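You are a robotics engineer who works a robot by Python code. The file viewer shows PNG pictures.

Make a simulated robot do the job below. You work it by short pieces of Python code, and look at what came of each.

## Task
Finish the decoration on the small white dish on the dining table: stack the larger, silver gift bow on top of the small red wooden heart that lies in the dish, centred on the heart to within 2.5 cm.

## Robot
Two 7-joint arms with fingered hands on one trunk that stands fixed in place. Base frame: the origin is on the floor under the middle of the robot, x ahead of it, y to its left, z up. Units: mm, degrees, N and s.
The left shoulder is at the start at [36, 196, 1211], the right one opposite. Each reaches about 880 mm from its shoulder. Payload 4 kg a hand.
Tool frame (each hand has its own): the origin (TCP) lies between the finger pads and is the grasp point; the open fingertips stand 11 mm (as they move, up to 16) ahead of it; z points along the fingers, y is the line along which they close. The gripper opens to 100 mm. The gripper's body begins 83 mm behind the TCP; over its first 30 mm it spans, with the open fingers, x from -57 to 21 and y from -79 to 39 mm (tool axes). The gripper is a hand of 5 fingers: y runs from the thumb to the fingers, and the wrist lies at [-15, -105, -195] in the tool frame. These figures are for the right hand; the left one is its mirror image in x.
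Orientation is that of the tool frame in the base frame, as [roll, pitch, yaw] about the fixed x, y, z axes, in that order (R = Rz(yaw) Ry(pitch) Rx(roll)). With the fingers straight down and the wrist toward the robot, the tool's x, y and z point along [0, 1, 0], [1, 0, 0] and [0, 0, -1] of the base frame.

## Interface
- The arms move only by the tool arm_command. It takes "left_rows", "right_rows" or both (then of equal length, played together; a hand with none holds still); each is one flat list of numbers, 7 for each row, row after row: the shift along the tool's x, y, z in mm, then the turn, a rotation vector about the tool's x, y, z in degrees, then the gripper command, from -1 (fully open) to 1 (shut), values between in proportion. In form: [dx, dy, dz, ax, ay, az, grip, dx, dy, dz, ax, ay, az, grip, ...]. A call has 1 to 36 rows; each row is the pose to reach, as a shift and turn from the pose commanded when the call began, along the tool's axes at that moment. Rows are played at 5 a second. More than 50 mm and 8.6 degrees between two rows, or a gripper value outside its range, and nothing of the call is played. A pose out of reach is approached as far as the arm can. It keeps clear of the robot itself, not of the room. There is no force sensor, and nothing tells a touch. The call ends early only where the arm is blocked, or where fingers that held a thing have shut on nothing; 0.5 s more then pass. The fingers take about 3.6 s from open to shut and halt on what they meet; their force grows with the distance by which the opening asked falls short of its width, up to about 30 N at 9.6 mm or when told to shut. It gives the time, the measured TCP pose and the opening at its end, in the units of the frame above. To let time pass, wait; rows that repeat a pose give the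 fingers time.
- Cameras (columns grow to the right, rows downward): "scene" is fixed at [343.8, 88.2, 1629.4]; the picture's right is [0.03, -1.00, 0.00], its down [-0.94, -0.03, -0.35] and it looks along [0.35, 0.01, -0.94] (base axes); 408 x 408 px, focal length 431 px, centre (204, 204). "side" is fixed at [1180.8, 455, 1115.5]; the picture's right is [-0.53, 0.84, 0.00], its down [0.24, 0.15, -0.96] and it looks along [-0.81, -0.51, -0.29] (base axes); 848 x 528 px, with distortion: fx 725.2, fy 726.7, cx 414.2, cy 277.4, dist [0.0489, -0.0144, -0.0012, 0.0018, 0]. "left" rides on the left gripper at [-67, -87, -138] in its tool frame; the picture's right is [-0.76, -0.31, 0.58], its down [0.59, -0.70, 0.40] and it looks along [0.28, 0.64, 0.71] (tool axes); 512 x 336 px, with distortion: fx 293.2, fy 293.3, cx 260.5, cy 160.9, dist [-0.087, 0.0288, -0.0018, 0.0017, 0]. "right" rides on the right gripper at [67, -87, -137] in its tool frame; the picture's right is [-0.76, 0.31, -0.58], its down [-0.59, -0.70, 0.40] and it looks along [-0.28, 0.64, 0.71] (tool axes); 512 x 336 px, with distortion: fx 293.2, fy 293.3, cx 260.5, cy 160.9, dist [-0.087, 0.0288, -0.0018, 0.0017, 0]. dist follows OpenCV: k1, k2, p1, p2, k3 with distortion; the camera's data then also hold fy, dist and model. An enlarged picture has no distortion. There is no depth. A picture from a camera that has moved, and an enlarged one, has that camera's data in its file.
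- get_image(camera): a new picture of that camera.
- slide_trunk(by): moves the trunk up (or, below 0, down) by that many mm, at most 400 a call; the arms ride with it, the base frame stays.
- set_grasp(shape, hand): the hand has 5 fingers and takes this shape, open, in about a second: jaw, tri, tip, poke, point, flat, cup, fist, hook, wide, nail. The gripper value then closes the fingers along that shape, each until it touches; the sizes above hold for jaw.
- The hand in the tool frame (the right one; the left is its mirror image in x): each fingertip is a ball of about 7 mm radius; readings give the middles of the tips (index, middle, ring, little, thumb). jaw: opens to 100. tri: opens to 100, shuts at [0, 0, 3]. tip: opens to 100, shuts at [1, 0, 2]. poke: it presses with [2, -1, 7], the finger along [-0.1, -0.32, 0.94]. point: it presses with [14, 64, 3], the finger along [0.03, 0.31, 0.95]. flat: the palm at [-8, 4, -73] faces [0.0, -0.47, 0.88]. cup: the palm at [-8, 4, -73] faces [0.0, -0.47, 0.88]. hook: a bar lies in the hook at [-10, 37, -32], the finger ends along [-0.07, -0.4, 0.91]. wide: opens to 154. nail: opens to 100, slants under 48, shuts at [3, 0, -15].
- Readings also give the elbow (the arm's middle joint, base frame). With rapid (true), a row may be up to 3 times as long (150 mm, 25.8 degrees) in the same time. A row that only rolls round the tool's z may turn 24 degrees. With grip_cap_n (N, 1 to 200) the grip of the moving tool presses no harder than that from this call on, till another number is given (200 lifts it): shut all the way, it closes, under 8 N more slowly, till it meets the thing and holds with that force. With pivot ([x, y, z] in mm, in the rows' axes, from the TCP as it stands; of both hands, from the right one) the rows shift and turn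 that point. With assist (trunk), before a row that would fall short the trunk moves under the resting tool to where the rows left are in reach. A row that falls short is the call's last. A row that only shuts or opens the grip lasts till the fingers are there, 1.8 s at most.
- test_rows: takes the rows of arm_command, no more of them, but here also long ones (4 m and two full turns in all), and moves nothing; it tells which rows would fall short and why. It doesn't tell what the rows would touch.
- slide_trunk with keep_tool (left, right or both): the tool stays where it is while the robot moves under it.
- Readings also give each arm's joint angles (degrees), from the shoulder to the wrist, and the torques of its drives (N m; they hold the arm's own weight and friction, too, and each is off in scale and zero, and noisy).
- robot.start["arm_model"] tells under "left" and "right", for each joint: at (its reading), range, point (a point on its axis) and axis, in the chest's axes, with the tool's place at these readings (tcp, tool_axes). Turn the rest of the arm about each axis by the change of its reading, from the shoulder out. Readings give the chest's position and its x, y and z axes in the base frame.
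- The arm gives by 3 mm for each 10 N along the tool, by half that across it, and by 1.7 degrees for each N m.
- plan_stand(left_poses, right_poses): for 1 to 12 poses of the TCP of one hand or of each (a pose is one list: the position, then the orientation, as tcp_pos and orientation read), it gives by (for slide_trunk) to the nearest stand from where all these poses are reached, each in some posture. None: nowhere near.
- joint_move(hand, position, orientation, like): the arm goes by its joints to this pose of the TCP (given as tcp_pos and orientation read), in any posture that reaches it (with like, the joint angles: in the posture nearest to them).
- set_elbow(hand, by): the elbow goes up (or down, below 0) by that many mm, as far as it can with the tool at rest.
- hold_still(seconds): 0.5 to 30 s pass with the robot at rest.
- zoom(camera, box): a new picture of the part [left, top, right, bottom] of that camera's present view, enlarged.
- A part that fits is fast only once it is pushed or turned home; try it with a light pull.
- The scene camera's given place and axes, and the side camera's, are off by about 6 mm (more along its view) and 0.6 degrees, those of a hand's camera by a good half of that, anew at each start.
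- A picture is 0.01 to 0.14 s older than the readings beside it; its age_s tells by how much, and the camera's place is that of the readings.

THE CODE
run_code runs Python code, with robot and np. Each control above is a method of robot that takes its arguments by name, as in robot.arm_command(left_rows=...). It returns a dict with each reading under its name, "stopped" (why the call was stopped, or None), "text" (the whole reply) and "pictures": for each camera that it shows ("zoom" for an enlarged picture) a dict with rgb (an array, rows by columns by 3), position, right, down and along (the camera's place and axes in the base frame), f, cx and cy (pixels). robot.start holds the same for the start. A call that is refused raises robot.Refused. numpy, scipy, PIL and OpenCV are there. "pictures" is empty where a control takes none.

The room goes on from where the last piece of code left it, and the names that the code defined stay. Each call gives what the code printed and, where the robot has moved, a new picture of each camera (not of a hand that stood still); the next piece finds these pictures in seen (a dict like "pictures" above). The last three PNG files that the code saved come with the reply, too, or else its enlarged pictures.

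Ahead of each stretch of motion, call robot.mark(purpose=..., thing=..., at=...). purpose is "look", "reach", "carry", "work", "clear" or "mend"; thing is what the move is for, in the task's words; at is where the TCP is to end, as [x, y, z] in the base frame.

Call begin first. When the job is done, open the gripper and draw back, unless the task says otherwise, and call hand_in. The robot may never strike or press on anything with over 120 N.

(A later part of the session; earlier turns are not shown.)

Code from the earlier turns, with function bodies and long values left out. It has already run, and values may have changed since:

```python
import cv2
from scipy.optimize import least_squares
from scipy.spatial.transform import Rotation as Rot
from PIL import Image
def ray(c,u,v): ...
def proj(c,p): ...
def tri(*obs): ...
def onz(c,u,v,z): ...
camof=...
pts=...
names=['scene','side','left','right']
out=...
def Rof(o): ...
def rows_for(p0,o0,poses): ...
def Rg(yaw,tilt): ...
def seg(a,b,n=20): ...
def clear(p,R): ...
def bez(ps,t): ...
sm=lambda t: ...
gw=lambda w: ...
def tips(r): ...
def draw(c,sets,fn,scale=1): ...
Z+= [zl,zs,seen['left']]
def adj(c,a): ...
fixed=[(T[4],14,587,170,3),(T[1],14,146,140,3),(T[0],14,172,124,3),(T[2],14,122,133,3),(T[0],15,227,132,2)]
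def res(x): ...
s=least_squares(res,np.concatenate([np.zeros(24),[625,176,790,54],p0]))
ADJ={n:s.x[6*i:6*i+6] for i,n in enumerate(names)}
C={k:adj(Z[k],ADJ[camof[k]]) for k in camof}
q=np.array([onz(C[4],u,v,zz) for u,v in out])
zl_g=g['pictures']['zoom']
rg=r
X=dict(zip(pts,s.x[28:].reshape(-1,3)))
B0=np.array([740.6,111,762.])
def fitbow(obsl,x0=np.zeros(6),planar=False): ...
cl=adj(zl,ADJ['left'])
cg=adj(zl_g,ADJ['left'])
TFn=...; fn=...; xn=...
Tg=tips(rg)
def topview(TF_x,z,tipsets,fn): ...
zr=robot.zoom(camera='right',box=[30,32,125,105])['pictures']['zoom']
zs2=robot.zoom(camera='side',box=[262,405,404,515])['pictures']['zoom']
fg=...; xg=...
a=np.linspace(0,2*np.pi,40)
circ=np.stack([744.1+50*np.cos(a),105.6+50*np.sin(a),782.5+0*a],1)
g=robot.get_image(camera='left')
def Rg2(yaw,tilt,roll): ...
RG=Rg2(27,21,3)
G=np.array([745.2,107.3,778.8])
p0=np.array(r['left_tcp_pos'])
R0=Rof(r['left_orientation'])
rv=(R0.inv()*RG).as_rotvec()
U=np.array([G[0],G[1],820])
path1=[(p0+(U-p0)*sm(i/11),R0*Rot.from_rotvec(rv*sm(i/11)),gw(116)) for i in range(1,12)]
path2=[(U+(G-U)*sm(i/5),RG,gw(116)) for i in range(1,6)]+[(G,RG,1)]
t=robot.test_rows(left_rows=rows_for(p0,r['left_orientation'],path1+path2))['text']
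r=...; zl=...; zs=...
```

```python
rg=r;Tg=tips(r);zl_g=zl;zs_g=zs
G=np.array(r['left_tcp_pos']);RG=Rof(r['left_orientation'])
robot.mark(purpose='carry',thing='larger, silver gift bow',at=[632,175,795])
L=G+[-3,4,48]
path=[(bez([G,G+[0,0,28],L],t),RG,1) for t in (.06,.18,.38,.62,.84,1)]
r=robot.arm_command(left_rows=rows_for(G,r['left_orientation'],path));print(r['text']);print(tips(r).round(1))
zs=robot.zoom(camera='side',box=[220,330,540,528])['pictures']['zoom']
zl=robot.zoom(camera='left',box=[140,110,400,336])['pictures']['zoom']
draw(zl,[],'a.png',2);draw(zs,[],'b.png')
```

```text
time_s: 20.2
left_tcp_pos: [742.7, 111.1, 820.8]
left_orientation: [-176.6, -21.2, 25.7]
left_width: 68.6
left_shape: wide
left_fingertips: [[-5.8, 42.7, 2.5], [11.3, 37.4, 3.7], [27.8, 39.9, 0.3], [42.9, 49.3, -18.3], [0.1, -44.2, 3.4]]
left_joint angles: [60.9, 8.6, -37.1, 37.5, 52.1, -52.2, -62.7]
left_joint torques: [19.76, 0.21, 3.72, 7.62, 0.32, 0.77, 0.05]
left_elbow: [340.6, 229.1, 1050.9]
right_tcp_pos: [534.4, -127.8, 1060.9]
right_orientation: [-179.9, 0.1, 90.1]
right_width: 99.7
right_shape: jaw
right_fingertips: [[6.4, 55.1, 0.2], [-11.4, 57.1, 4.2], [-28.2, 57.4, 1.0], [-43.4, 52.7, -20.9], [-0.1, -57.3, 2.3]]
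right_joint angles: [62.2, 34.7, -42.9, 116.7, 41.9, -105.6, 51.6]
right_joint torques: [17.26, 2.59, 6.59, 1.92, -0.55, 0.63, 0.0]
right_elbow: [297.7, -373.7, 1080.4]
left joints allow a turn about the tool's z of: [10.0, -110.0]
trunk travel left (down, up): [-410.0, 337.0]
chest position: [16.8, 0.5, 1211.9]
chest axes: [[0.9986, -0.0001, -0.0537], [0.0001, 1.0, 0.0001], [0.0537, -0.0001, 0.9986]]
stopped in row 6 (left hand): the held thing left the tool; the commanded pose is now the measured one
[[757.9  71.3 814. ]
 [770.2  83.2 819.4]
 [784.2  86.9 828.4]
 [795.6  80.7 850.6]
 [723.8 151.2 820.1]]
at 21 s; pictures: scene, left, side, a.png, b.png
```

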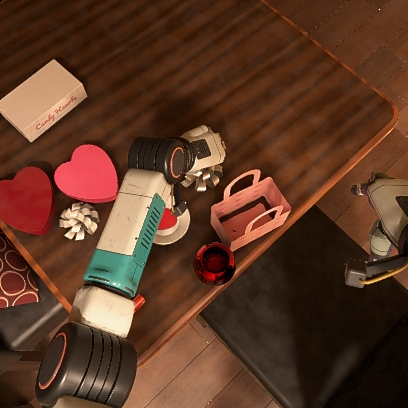

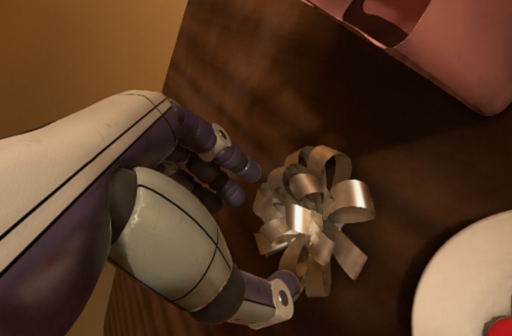

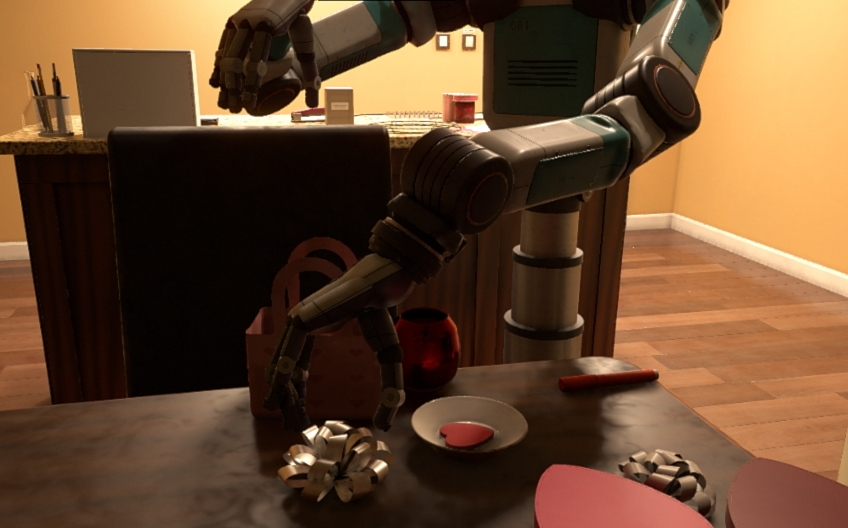

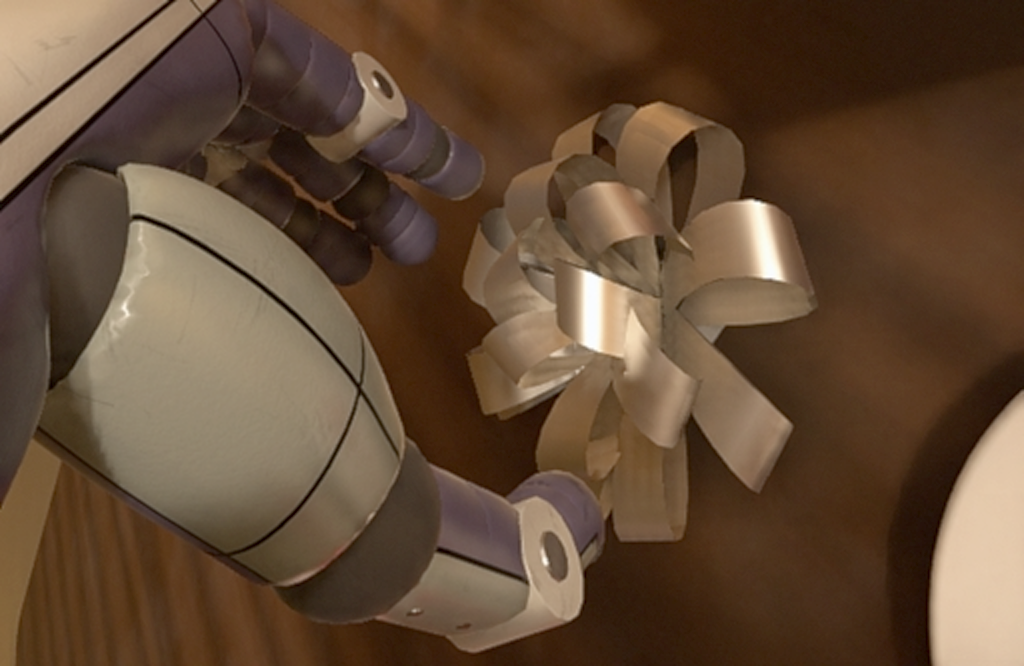

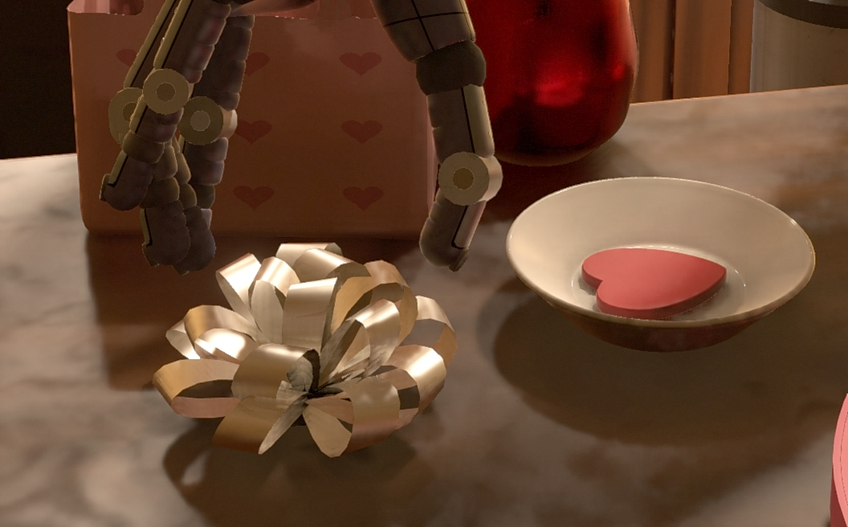

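```python
zl_3=zl;zs_3=zs;r3=r
zs4=robot.zoom(camera='side',box=[262,395,412,510])['pictures']['zoom'];draw(zs4,[],'a.png')
zr4=robot.zoom(camera='right',box=[30,32,125,105])['pictures']['zoom'];draw(zr4,[],'b.png',2)
zl4=robot.zoom(camera='left',box=[220,135,400,305])['pictures']['zoom'];draw(zl4,[],'c.png',2)
print(zs4['f'],zr4['f'],zl4['f'],zl4['position'],zl_3['position'])
```

```text
3349.0 1233.9 554.0 [607.2 131.1 929.1] [607.1 131.2 929.1]
at 23 s; pictures: a.png, b.png, c.png
```

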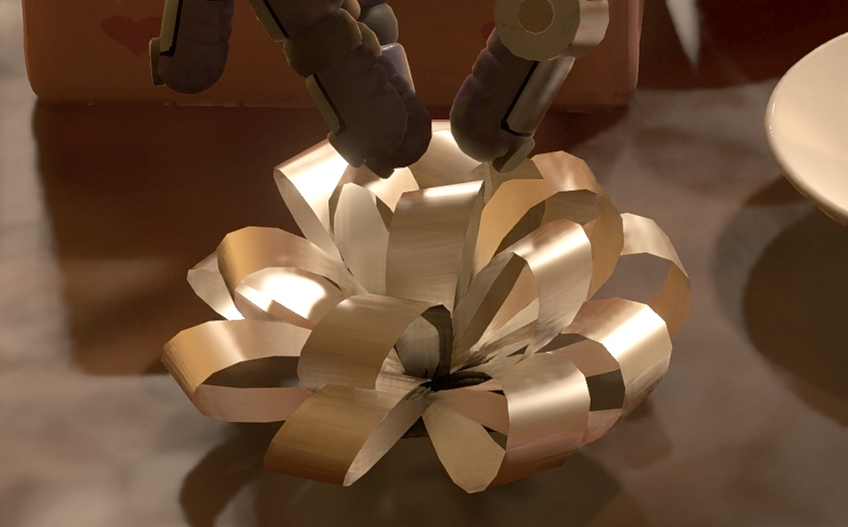

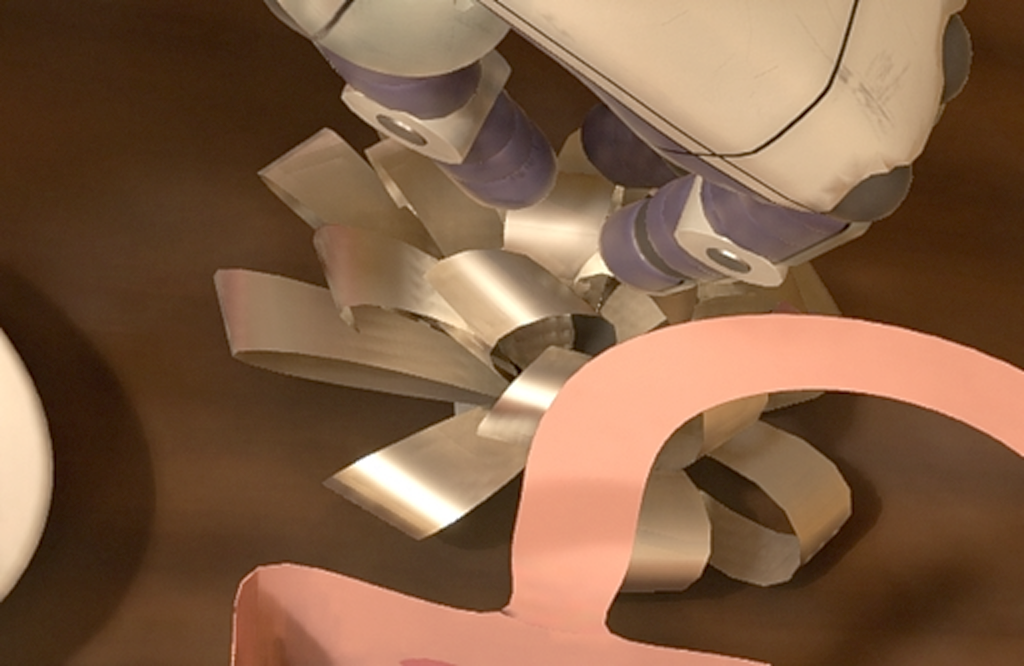

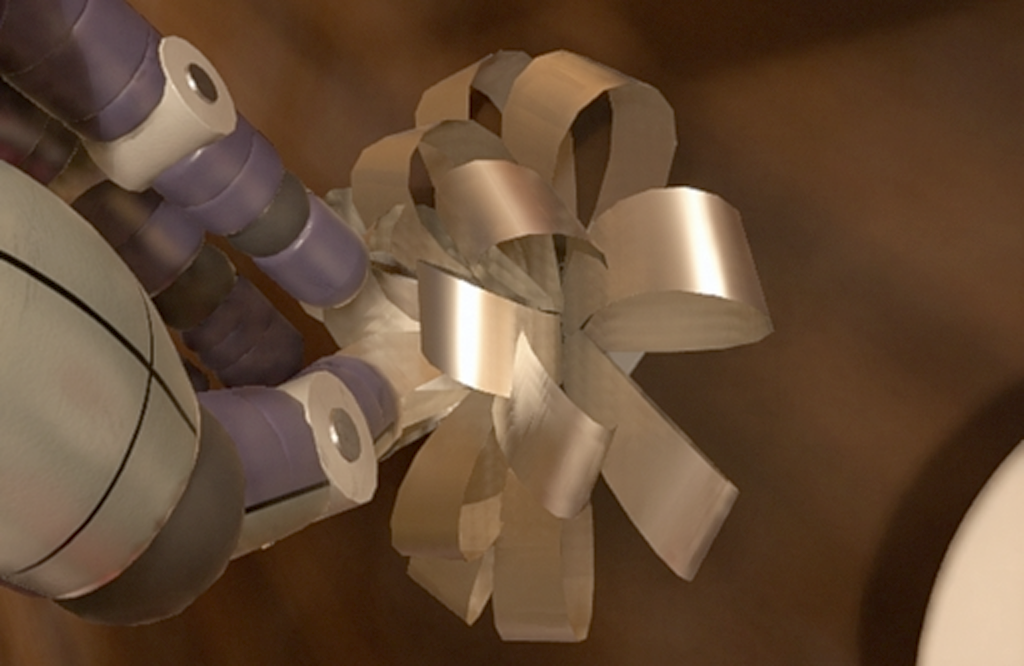

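```python
def unadj_store(c,name):
    Z.append(c);camof[len(Z)-1]=name;return len(Z)-1
kr1=unadj_store(zr,'right');kr2=unadj_store(zr4,'right');kl2=unadj_store(zl4,'left');ks2=unadj_store(zs4,'side');ksg=unadj_store(zs_g,'side');klg=unadj_store(zl_g,'left')
pts['l5a']=[(4,170,326),(6,143,221),(13,360,163)]
pts['l2a']=[(4,302,114),(7,146,312)]
pts['l3a']=[(4,345,190),(7,184,230)]
keys=list(pts)
h=lambda d:{k:np.array(v)/2 for k,v in d.items()}
mov=[(0,kr1,h(dict(l7b=(352,128),l7a=(279,171),l6b=(234,273),l6a=(250,350),m1b=(332,234),m1a=(357,308),l5a=(338,479)))),
(1,kr2,h(dict(l7b=(329,128),l7a=(259,174),l6b=(214,276),l6a=(233,355),m1b=(313,238),m1a=(340,312),l5a=(324,484)))),
(1,kl2,h(dict(l6a=(738,491),l6b=(690,581),l7a=(586,640),l7b=(498,639),m1a=(614,430),m1b=(580,514),l5a=(773,330)))),
(1,ks2,dict(l2a=np.array([162,356]),l3a=np.array([187,277])))]
fixed2=fixed+[(Tg[4],ksg,468,361,2),(Tg[2],ksg,130,366,2)]
def tfx(x,p): return B0+[x[0],x[1],0]+Rot.from_euler('z',x[2],degrees=True).apply(np.array(p)-B0)
def res2(x):
    global fixed
    fixed=fixed2
    r_=list(res(x[:-6]));XX=dict(zip(keys,x[28:-6].reshape(-1,3)))
    A={n:x[6*i:6*i+6] for i,n in enumerate(names)}
    for j,k,d in mov:
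        c=adj(Z[k],A[camof[k]])
        for kk,uv in d.items(): r_+=list((proj(c,tfx(x[-6:].reshape(2,3)[j],XX[kk]))[0]-uv)/1.5)
    return np.array(r_)
p0=np.concatenate([tri(*[(Z[k],u,v) for k,u,v in o])[0] for o in pts.values()])
s=least_squares(res2,np.concatenate([np.zeros(24),[625,176,790,54],p0,[3,-5,3,3,-5,6]]))
ADJ={n:s.x[6*i:6*i+6] for i,n in enumerate(names)};X=dict(zip(keys,s.x[28:-6].reshape(-1,3)))
C={k:adj(Z[k],ADJ[camof[k]]) for k in camof}
print({n:a.round(2) for n,a in ADJ.items()});print('dish',s.x[24:28].round(1),'poses',s.x[-6:].round(1),np.abs(s.fun).max())
xb=s.x[-3:];now={k:tfx(xb,X[k]).round(1) for k in keys[6:]};print(now,X['tip'],X['notch'])
q=np.array([onz(C[4],u,v,781) for u,v in out]);rr=least_squares(lambda a:np.linalg.norm(q[:,:2]-a[:2],axis=1)-a[2],[*q.mean(0)[:2],50]);BC0=np.array([*rr.x[:2],762]);print('centre',BC0,tfx(xb,BC0))
g1=(now['l6b']+now['l7a'])/2;g2=(now['l2a']+now['l3a'])/2;d=g2-g1
print(g1,g2,np.degrees(np.arctan2(d[1],d[0]))+90,np.linalg.norm(d),np.linalg.norm(now['l6b']-now['l7a']),np.linalg.norm(now['l2a']-now['l3a']))
topview(np.array([xb[0],xb[1],0,0,0,xb[2]]),781,[([g1,g2],(0,255,0))],'a.png')
draw(C[klg],[(Tg,(255,0,255))],'b.png',2)
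print('base corner',tri((C[kr2],455/2,413/2),(C[kl2],631/2,373/2)))
```

```text
{'scene': array([ 2.14, -0.96,  3.79,  0.2 ,  0.07, -0.56]), 'side': array([ 3.32,  0.75,  1.26, -0.03,  0.32, -0.61]), 'left': array([ 2.14, -1.27,  2.6 ,  0.04, -0.26, -0.06]), 'right': array([-1.03, -1.12, -1.89,  0.01, -0.22,  0.05])}
dish [628.2 176.5 787.   54.4] poses [ 4.9 -3.8  3.2  2.4 -2.3  4.1] 2.4957890077247384
{'l6b': array([713. , 150.3, 782.1]), 'l6a': array([702.7, 138.8, 781.9]), 'l7b': array([748.6, 159.5, 785.4]), 'l7a': array([732.9, 159.2, 784.1]), 'm1b': array([721.1, 140.6, 795.6]), 'm1a': array([712.8, 129.5, 794.7]), 'l5a': array([695.9, 117.4, 775.9]), 'l2a': array([782.3,  79.5, 779.9]), 'l3a': array([755.1,  61. , 776.7])} [609.82478408 193.92364943 775.30886253] [643.6497719  161.61091492 775.64590527]
centre [740.91876114 112.22599618 762.        ] [743.27223665 109.93717287 762.        ]
[722.95 154.75 783.1 ] [768.7   70.25 778.3 ] 28.432005780245724 96.20993971518743 21.891094079556616 33.05041603369004
base corner (array([731. , 120.1, 763.5]), [0.4, 0.4])
at 23 s; pictures: a.png, b.png
```

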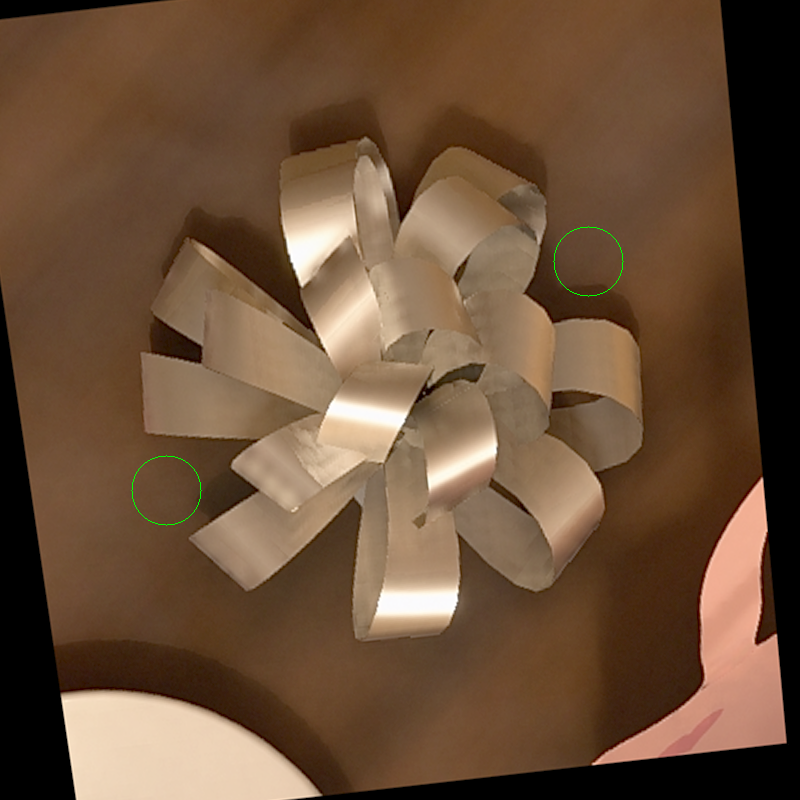

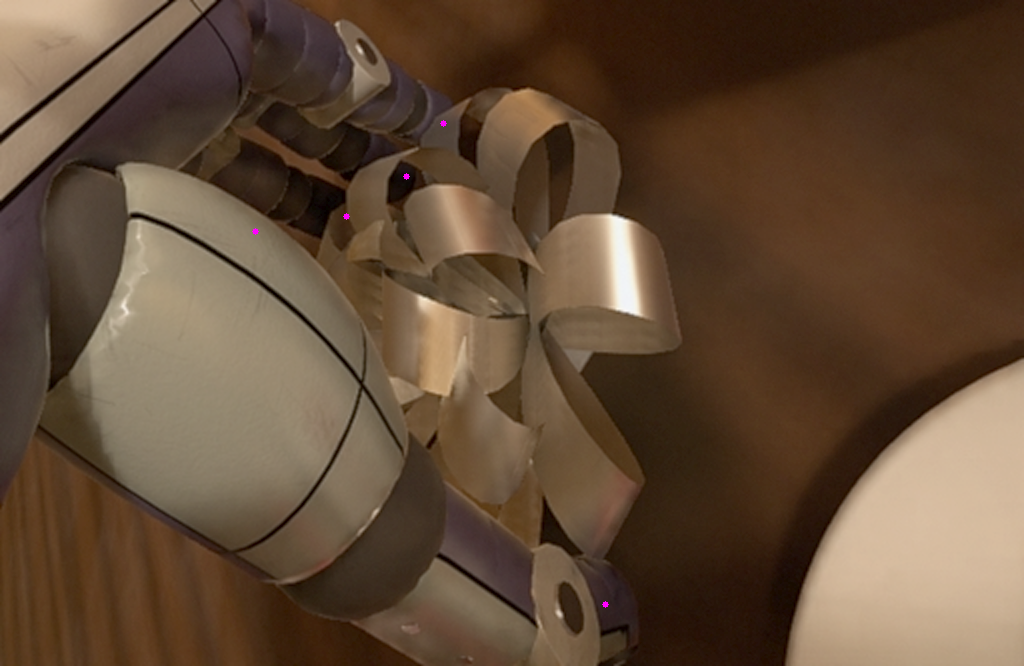

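```python
robot.mark(purpose='mend',thing='larger, silver gift bow',at=[746,114,781])
r=robot.set_grasp(shape='tip',hand='left');print(r['text']);print(tips(r).round(1))
zs=robot.zoom(camera='side',box=[220,330,540,528])['pictures']['zoom']
zl=robot.zoom(camera='left',box=[140,110,400,336])['pictures']['zoom']
zr=robot.zoom(camera='right',box=[20,15,140,105])['pictures']['zoom']
K=list(now.values())
for c,n,f,sc in((zl,'left','a.png',2),(zs,'side','b.png',1),(zr,'right','c.png',2)): draw(adj(c,ADJ[n]),[(tips(r),(255,0,255)),(K,(0,255,0))],f,sc)
```

```text
time_s: 23.5
left_tcp_pos: [742.7, 111.3, 820.7]
left_orientation: [-176.6, -21.2, 25.7]
left_width: 100.1
left_shape: tip
left_fingertips: [[-1.0, 54.2, -0.3], [8.6, -12.0, -27.9], [23.2, -16.9, -39.9], [34.9, -14.2, -39.7], [0.1, -53.7, 4.2]]
left_joint angles: [60.9, 8.6, -37.1, 37.5, 52.1, -52.2, -62.7]
left_joint torques: [20.34, 0.01, 3.77, 7.54, 0.4, 0.89, 0.03]
left_elbow: [340.6, 229.1, 1050.9]
right_tcp_pos: [534.3, -127.7, 1061.0]
right_orientation: [-179.9, 0.1, 90.1]
right_width: 99.7
right_shape: jaw
right_fingertips: [[6.4, 55.1, 0.2], [-11.4, 57.1, 4.2], [-28.2, 57.4, 1.0], [-43.4, 52.7, -20.9], [-0.1, -57.3, 2.3]]
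right_joint angles: [62.2, 34.7, -42.9, 116.7, 41.9, -105.6, 51.6]
right_joint torques: [17.57, 1.97, 5.98, 2.55, -0.59, 0.57, -0.06]
right_elbow: [297.7, -373.7, 1080.4]
trunk travel left (down, up): [-410.0, 337.0]
chest position: [16.8, 0.5, 1211.9]
chest axes: [[0.9986, -0.0001, -0.0536], [0.0001, 1.0, 0.0], [0.0536, 0.0, 0.9986]]
[[766.3  62.6 817.6]
 [736.1 119.6 850.4]
 [742.6 127.3 867.2]
 [753.7 129.7 871.1]
 [719.8 160.  819.8]]
at 24 s; pictures: scene, left, side, a.png, b.png, c.png
```

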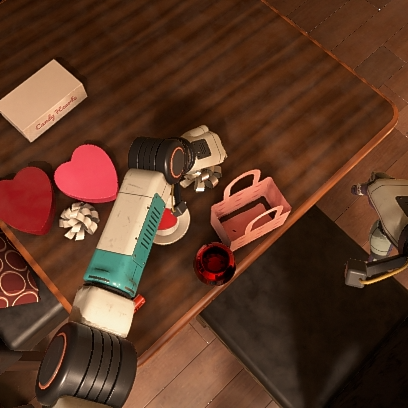

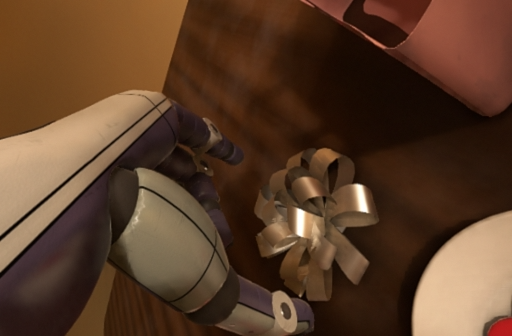

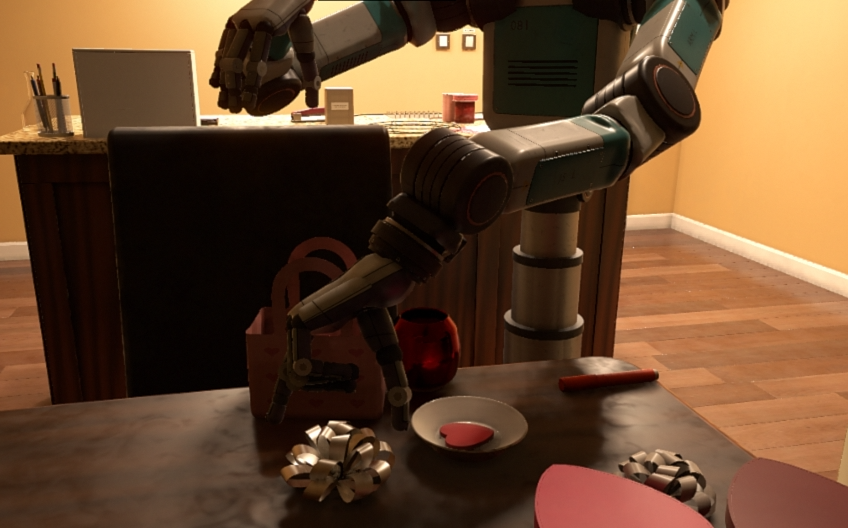

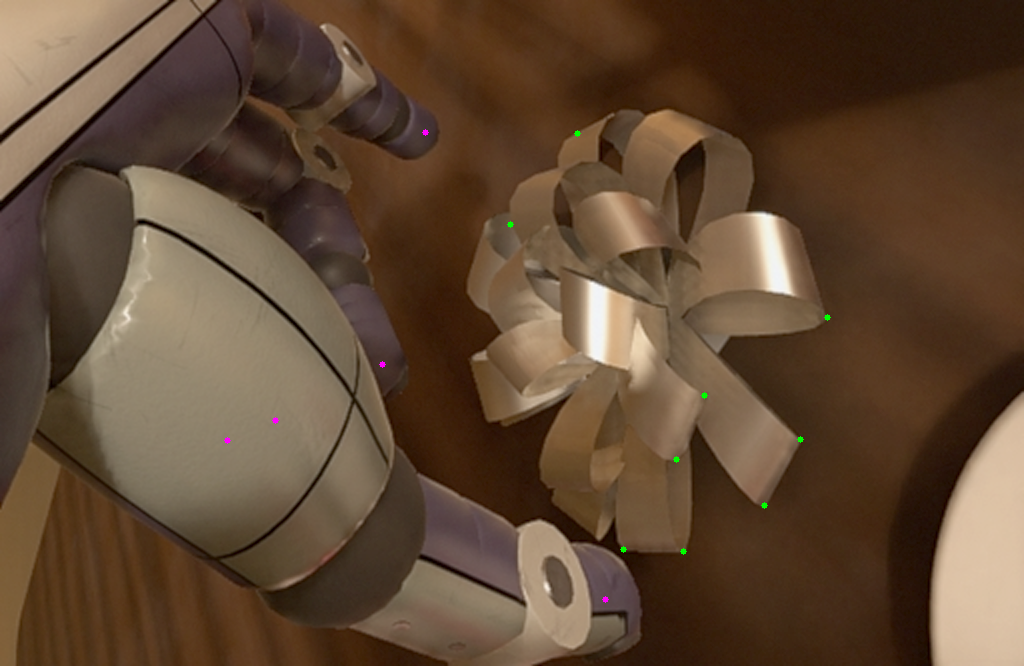

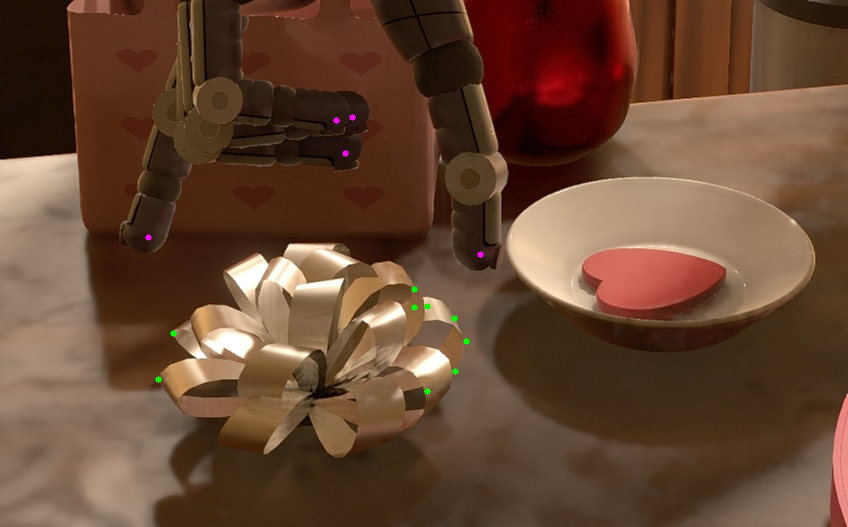

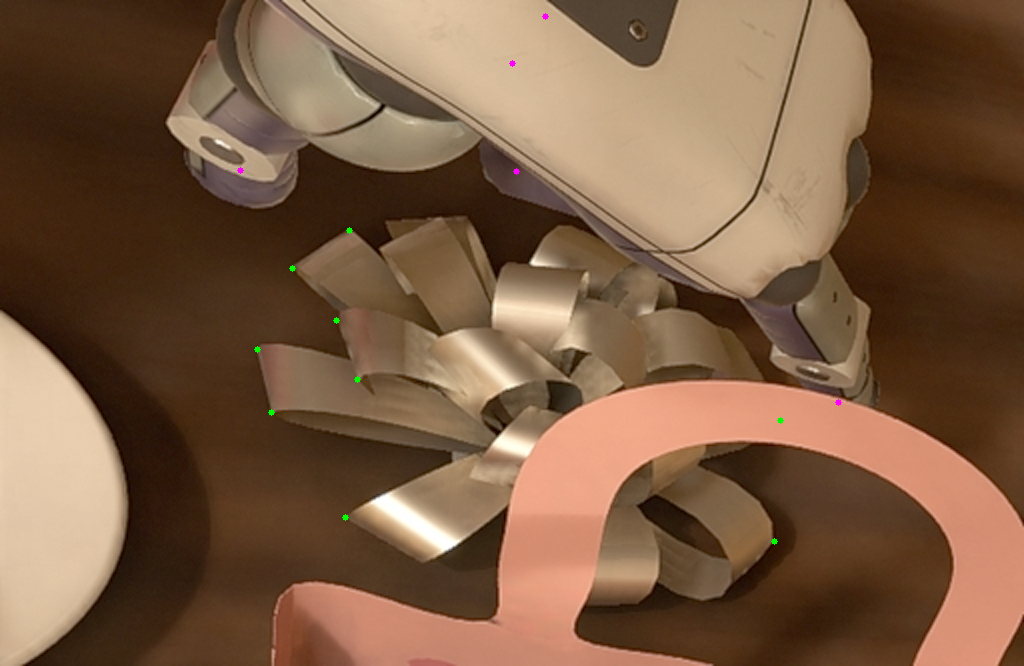

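```python
cs=adj(zs,ADJ['side']);cl=adj(zl,ADJ['left']);cr=adj(zr,ADJ['right'])
print('centre loop a',tri((C[ks2],484,181),(C[kl2],445/2,375/2),(cr,436/2,338/2)))
print('centre loop b',tri((C[ks2],402,193),(C[kl2],445/2,272/2),(cr,520/2,380/2)))
print('centre loop c',tri((C[ks2],443,186),(C[kl2],450/2,325/2),(cr,490/2,358/2)))
print('M2 top',tri((C[ks2],560,221),(C[kl2],430/2,545/2),(cr,412/2,235/2)))
print('M1 top',tri((C[ks2],565,155),(C[kl2],575/2,465/2),(cr,375/2,343/2)))
print('M3 top',tri((C[ks2],385,300),(cl,505/2,365/2),(cr,538/2,285/2)))
print('mid PIP',tri((cs,198,142),(cl,322/2,157/2)))
zs5=robot.zoom(camera='side',box=[255,340,420,445])['pictures']['zoom'];draw(adj(zs5,ADJ['side']),[(tips(r),(255,0,255))],'a.png')
```

```text
centre loop a (array([730.9, 119.9, 804.9]), [4.4, 2.5, 6.2])
centre loop b (array([736. , 104.7, 800.1]), [4.7, 2.0, 6.2])
centre loop c (array([734. , 112.2, 802.4]), [4.0, 0.7, 4.6])
M2 top (array([741.5, 141.6, 806.7]), [1.8, 2.0, 0.2])
M1 top (array([716.5, 129. , 803.6]), [5.4, 5.3, 0.3])
M3 top (array([763.6, 121. , 797.5]), [3.6, 3.9, 6.5])
mid PIP (array([756. ,  76. , 850.8]), [0.0, 0.0])
at 24 s; pictures: a.png
```

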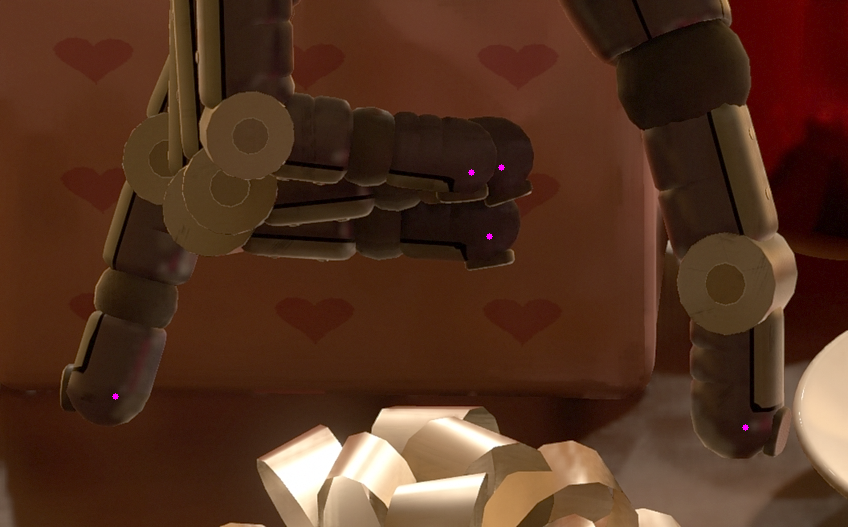

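```python
def views(r,K=()):
    zs=robot.zoom(camera='side',box=[245,350,500,520])['pictures']['zoom']
    zl=robot.zoom(camera='left',box=[140,110,400,336])['pictures']['zoom']
    zr=robot.zoom(camera='right',box=[10,15,140,115])['pictures']['zoom']
    o=[]
    for c,n,f,sc in((zl,'left','a.png',2),(zs,'side','b.png',1),(zr,'right','c.png',2)):
        c=adj(c,ADJ[n]);o.append(c);draw(c,[(tips(r)[[0,1,4]],(255,0,255))]+([(K,(0,255,0))] if len(K) else []),f,sc)
    return o
RG=Rg2(29.5,21,3.5);G=np.array([745.2,114.5,782.])
p0=np.array(r['left_tcp_pos']);R0=Rof(r['left_orientation']);rv=(R0.inv()*RG).as_rotvec()
path=[(bez([p0,G+[0,0,28],G+[0,0,14],G],sm(i/6)),R0*Rot.from_rotvec(rv*sm(min(1,i/3))),-1) for i in range(1,7)]
rows=rows_for(p0,r['left_orientation'],path)
t=robot.test_rows(left_rows=rows)['text'];print(t,clear(G,RG))
if t.startswith('every'):
    robot.mark(purpose='mend',thing='larger, silver gift bow',at=G.tolist())
    r=robot.arm_command(left_rows=rows);print(r['text']);print(tips(r).round(1))
    V=views(r,K)
```

```text
every row is in reach
left fingertips at the last pose, as now bent (base frame): [[771.0, 66.0, 778.0], [739.0, 122.0, 812.0], [744.0, 129.0, 829.0], [755.0, 132.0, 834.0], [720.0, 161.0, 782.0]] {'cam': 67, 'wrist': 128, 'knuck': 57, 'then': 78, 'idx': 124, 'idx2': 85, 'back': 37, 'lit': 147}
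time_s: 25.1
left_tcp_pos: [745.3, 113.1, 781.8]
left_orientation: [-176.0, -20.8, 28.3]
left_width: 99.9
left_shape: tip
left_fingertips: [[-1.7, 55.6, -0.8], [9.4, -11.9, -32.4], [23.1, -17.4, -41.3], [32.9, -16.3, -48.9], [0.6, -57.5, 4.0]]
left_joint angles: [62.9, 4.1, -35.9, 23.8, 53.1, -45.1, -67.9]
left_joint torques: [20.03, 0.1, 1.92, 7.78, 0.3, 0.8, 0.1]
left_elbow: [345.4, 204.5, 1062.8]
right_tcp_pos: [534.3, -127.8, 1061.0]
right_orientation: [-179.9, 0.1, 90.1]
right_width: 99.7
right_shape: jaw
right_fingertips: [[6.4, 55.1, 0.2], [-11.4, 57.1, 4.2], [-28.2, 57.4, 1.0], [-43.4, 52.7, -20.9], [-0.1, -57.3, 2.3]]
right_joint angles: [62.2, 34.7, -42.9, 116.7, 41.9, -105.6, 51.6]
right_joint torques: [18.34, 2.79, 6.36, 2.22, -0.59, 0.63, 0.03]
right_elbow: [297.7, -373.7, 1080.4]
left joints allow a turn about the tool's z of: [0.0, -100.0]
trunk travel left (down, up): [-410.0, 337.0]
chest position: [16.8, 0.4, 1211.9]
chest axes: [[0.9986, 0.0, -0.0536], [0.0001, 1.0, 0.0001], [0.0536, -0.0001, 0.9986]]
[[771.2  64.  778.3]
 [738.1 120.1 816.1]
 [744.2 128.9 829.7]
 [750.7 130.6 840.1]
 [718.5 164.1 782. ]]
at 25 s; pictures: scene, left, side, a.png, b.png, c.png
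```

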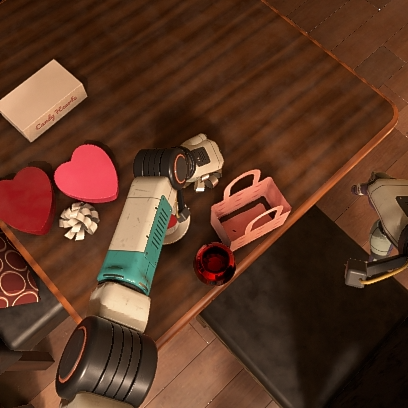

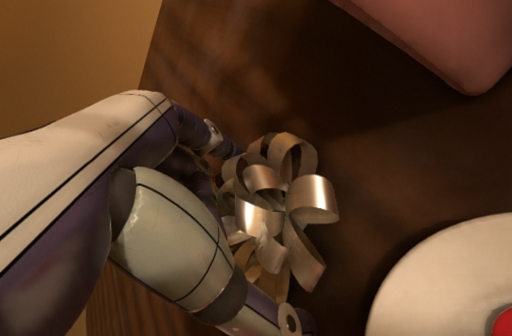

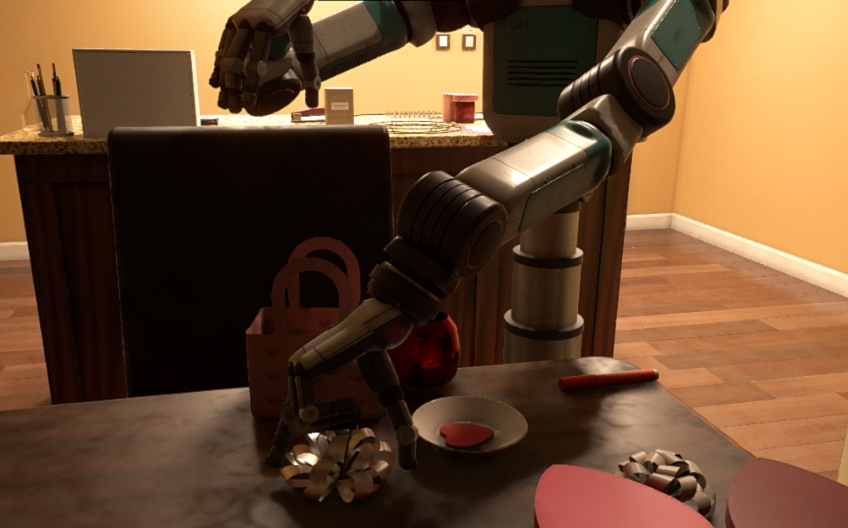

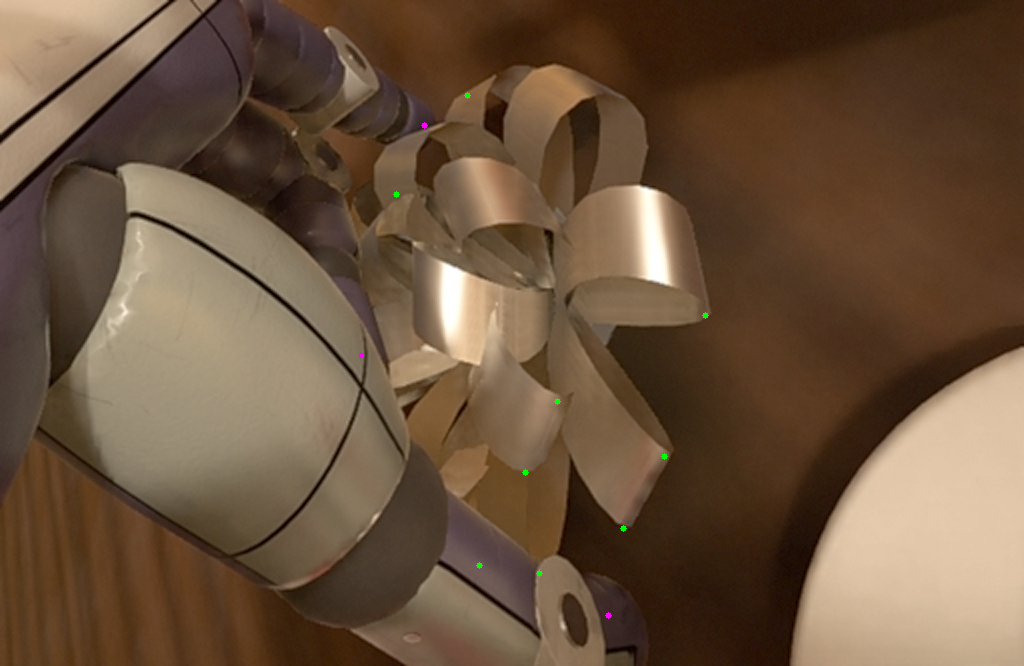

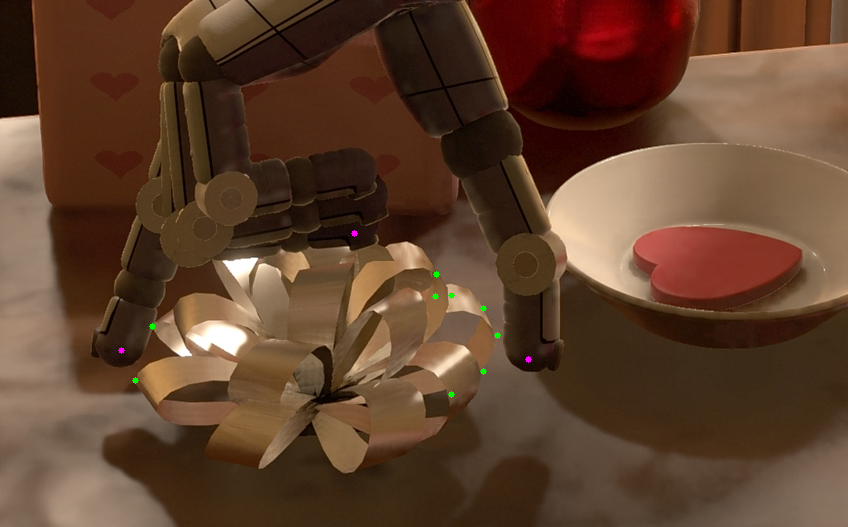

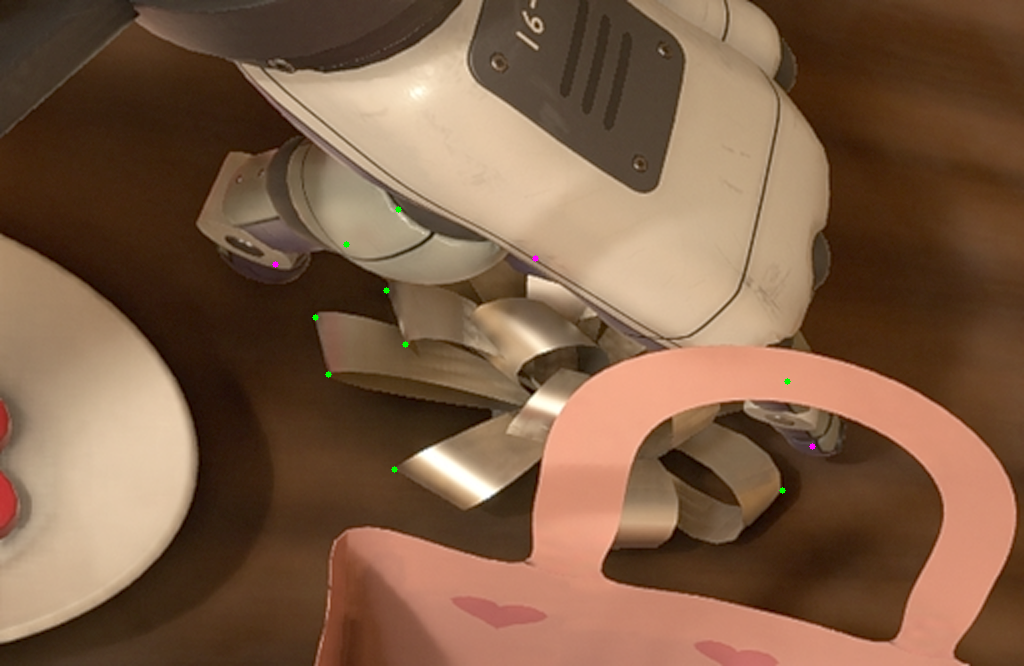

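```python
p0=np.array(r['left_tcp_pos']);R0=Rof(r['left_orientation'])
r=robot.arm_command(left_rows=rows_for(p0,r['left_orientation'],[(p0+[0,0,-2.5],R0,-1),(p0+[0,0,-2.5],R0,1)]),grip_cap_n=8);print(r['text']);print(tips(r).round(1))
V=views(r,K)
```

```text
time_s: 26.5
left_tcp_pos: [745.4, 113.2, 781.8]
left_orientation: [-175.9, -21.0, 28.3]
left_width: 92.0
left_shape: tip
left_fingertips: [[-2.1, 53.1, -0.3], [9.2, -13.4, -40.9], [23.0, -17.5, -47.3], [32.4, -16.3, -55.4], [0.5, -51.9, 2.3]]
left_joint angles: [62.9, 4.0, -35.8, 23.5, 53.1, -44.8, -68.2]
left_joint torques: [18.39, -0.25, 1.94, 6.52, 0.29, 0.61, 0.04]
left_elbow: [340.6, 203.3, 1060.3]
right_tcp_pos: [534.0, -127.8, 1061.1]
right_orientation: [-179.9, 0.1, 90.1]
right_width: 99.7
right_shape: jaw
right_fingertips: [[6.4, 55.1, 0.2], [-11.4, 57.1, 4.2], [-28.2, 57.4, 1.0], [-43.4, 52.7, -20.9], [-0.1, -57.3, 2.3]]
right_joint angles: [62.2, 34.7, -42.9, 116.7, 41.9, -105.6, 51.6]
right_joint torques: [17.67, 2.51, 6.71, 2.23, -0.55, 0.74, -0.11]
right_elbow: [299.1, -376.2, 1081.1]
left joints allow a turn about the tool's z of: [0.0, -100.0]
trunk travel left (down, up): [-410.0, 337.0]
chest position: [16.4, 0.5, 1212.0]
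chest axes: [[0.9986, -0.0001, -0.0533], [0.0001, 1.0, 0.0001], [0.0533, -0.0001, 0.9986]]
[[769.9  66.2 777.8]
 [734.8 119.4 824.1]
 [742.4 127.5 835.3]
 [748.4 128.8 846.1]
 [720.7 158.9 783.3]]
at 26 s; pictures: scene, left, side, a.png, b.png, c.png
```

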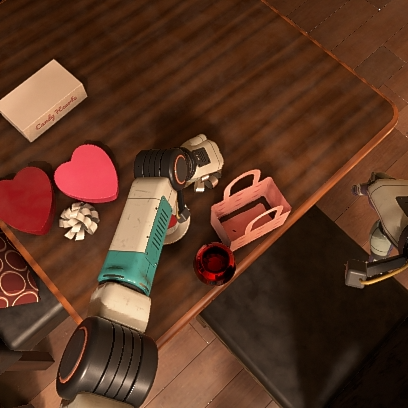

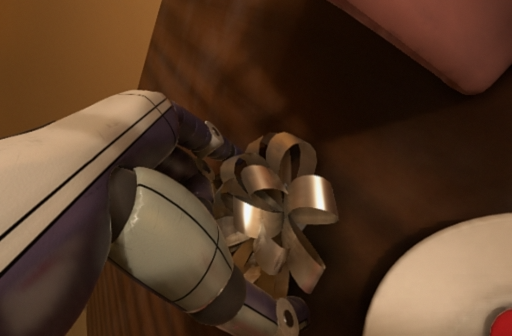

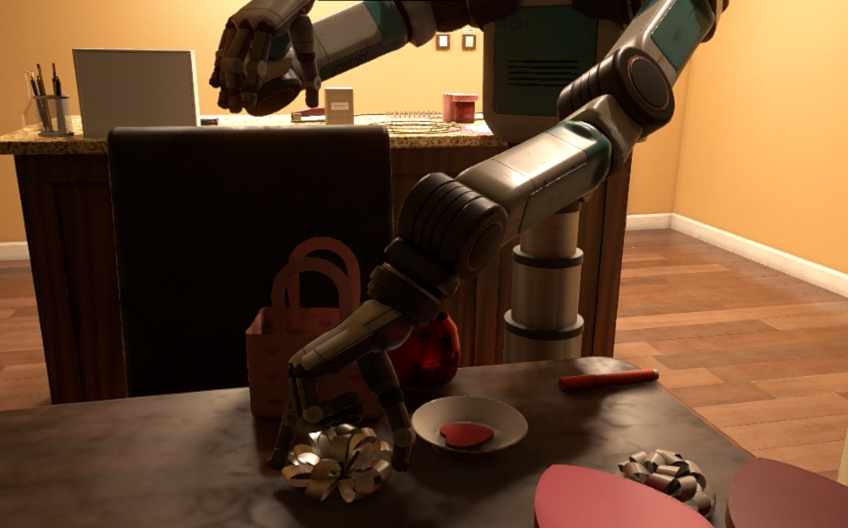

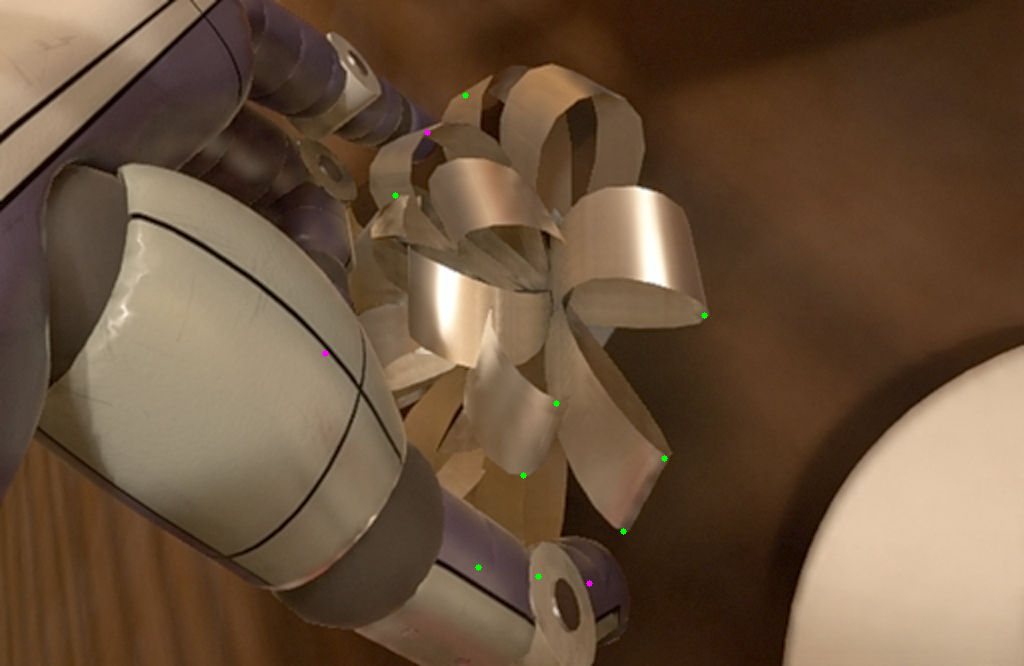

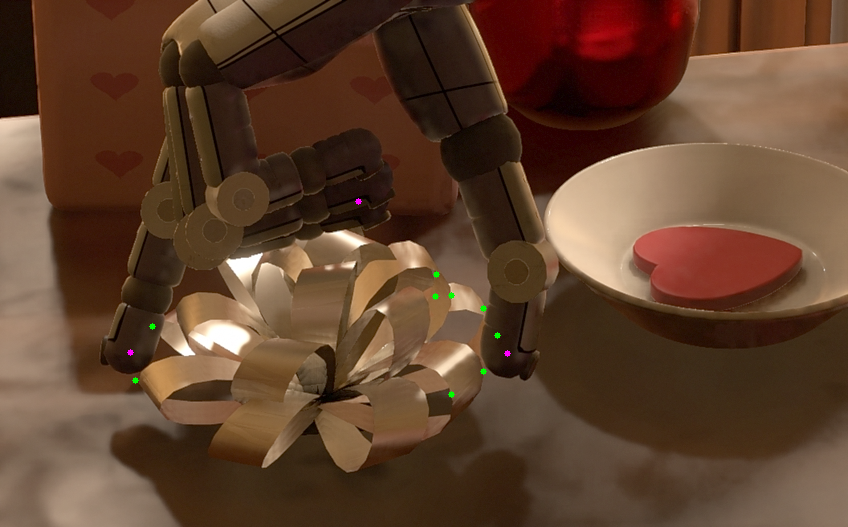

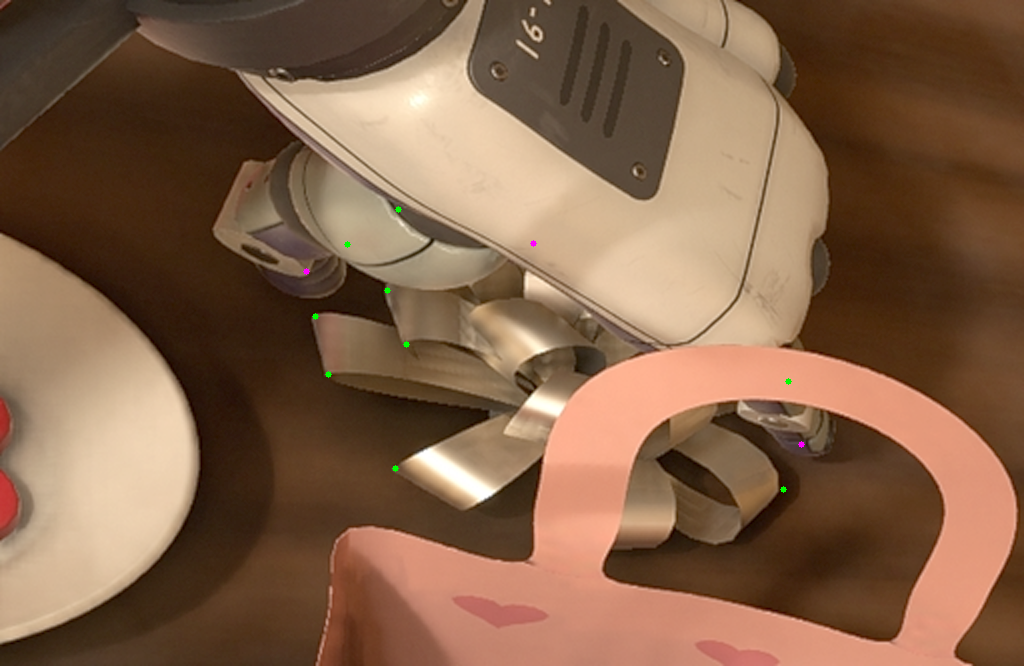

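```python
rg=r;Tg=tips(r);Vg=V
robot.mark(purpose='carry',thing='larger, silver gift bow',at=[633,177,795])
p0=np.array(r['left_tcp_pos']);R0=Rof(r['left_orientation'])
r=robot.arm_command(left_rows=rows_for(p0,r['left_orientation'],[(p0+[0,0,z],R0,1) for z in (1,3,5.5,8,11)]));print(r['text']);print(tips(r).round(1))
V=views(r,K)
```

```text
time_s: 27.9
left_tcp_pos: [744.5, 114.7, 790.6]
left_orientation: [-175.8, -20.8, 28.3]
left_width: 85.7
left_shape: tip
left_fingertips: [[-0.4, 50.0, 1.0], [9.1, -14.9, -42.1], [23.3, -19.1, -49.3], [31.8, -17.0, -56.7], [-1.1, -48.9, 3.5]]
left_joint angles: [62.2, 5.3, -36.4, 27.4, 52.0, -46.7, -65.4]
left_joint torques: [20.67, -0.41, 2.89, 7.37, 0.45, 0.92, -0.01]
left_elbow: [339.7, 209.7, 1057.6]
right_tcp_pos: [534.3, -127.6, 1061.0]
right_orientation: [-179.9, 0.1, 90.1]
right_width: 99.7
right_shape: jaw
right_fingertips: [[6.4, 55.1, 0.2], [-11.4, 57.1, 4.2], [-28.2, 57.4, 1.0], [-43.4, 52.7, -20.9], [-0.1, -57.3, 2.3]]
right_joint angles: [62.2, 34.7, -42.8, 116.7, 42.0, -105.6, 51.6]
right_joint torques: [17.74, 2.86, 6.94, 3.09, -0.51, 0.61, -0.03]
right_elbow: [301.1, -374.2, 1079.9]
left joints allow a turn about the tool's z of: [0.0, -100.0]
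trunk travel left (down, up): [-410.0, 337.0]
chest position: [16.8, 0.6, 1211.9]
chest axes: [[0.9986, -0.0001, -0.0537], [0.0001, 1.0, 0.0], [0.0537, 0.0, 0.9986]]
[[769.2  71.5 786.1]
 [732.9 121.8 834.1]
 [740.5 130.1 846.1]
 [746.5 130.3 855.9]
 [720.3 157.4 790.3]]
at 28 s; pictures: scene, left, side, a.png, b.png, c.png
```

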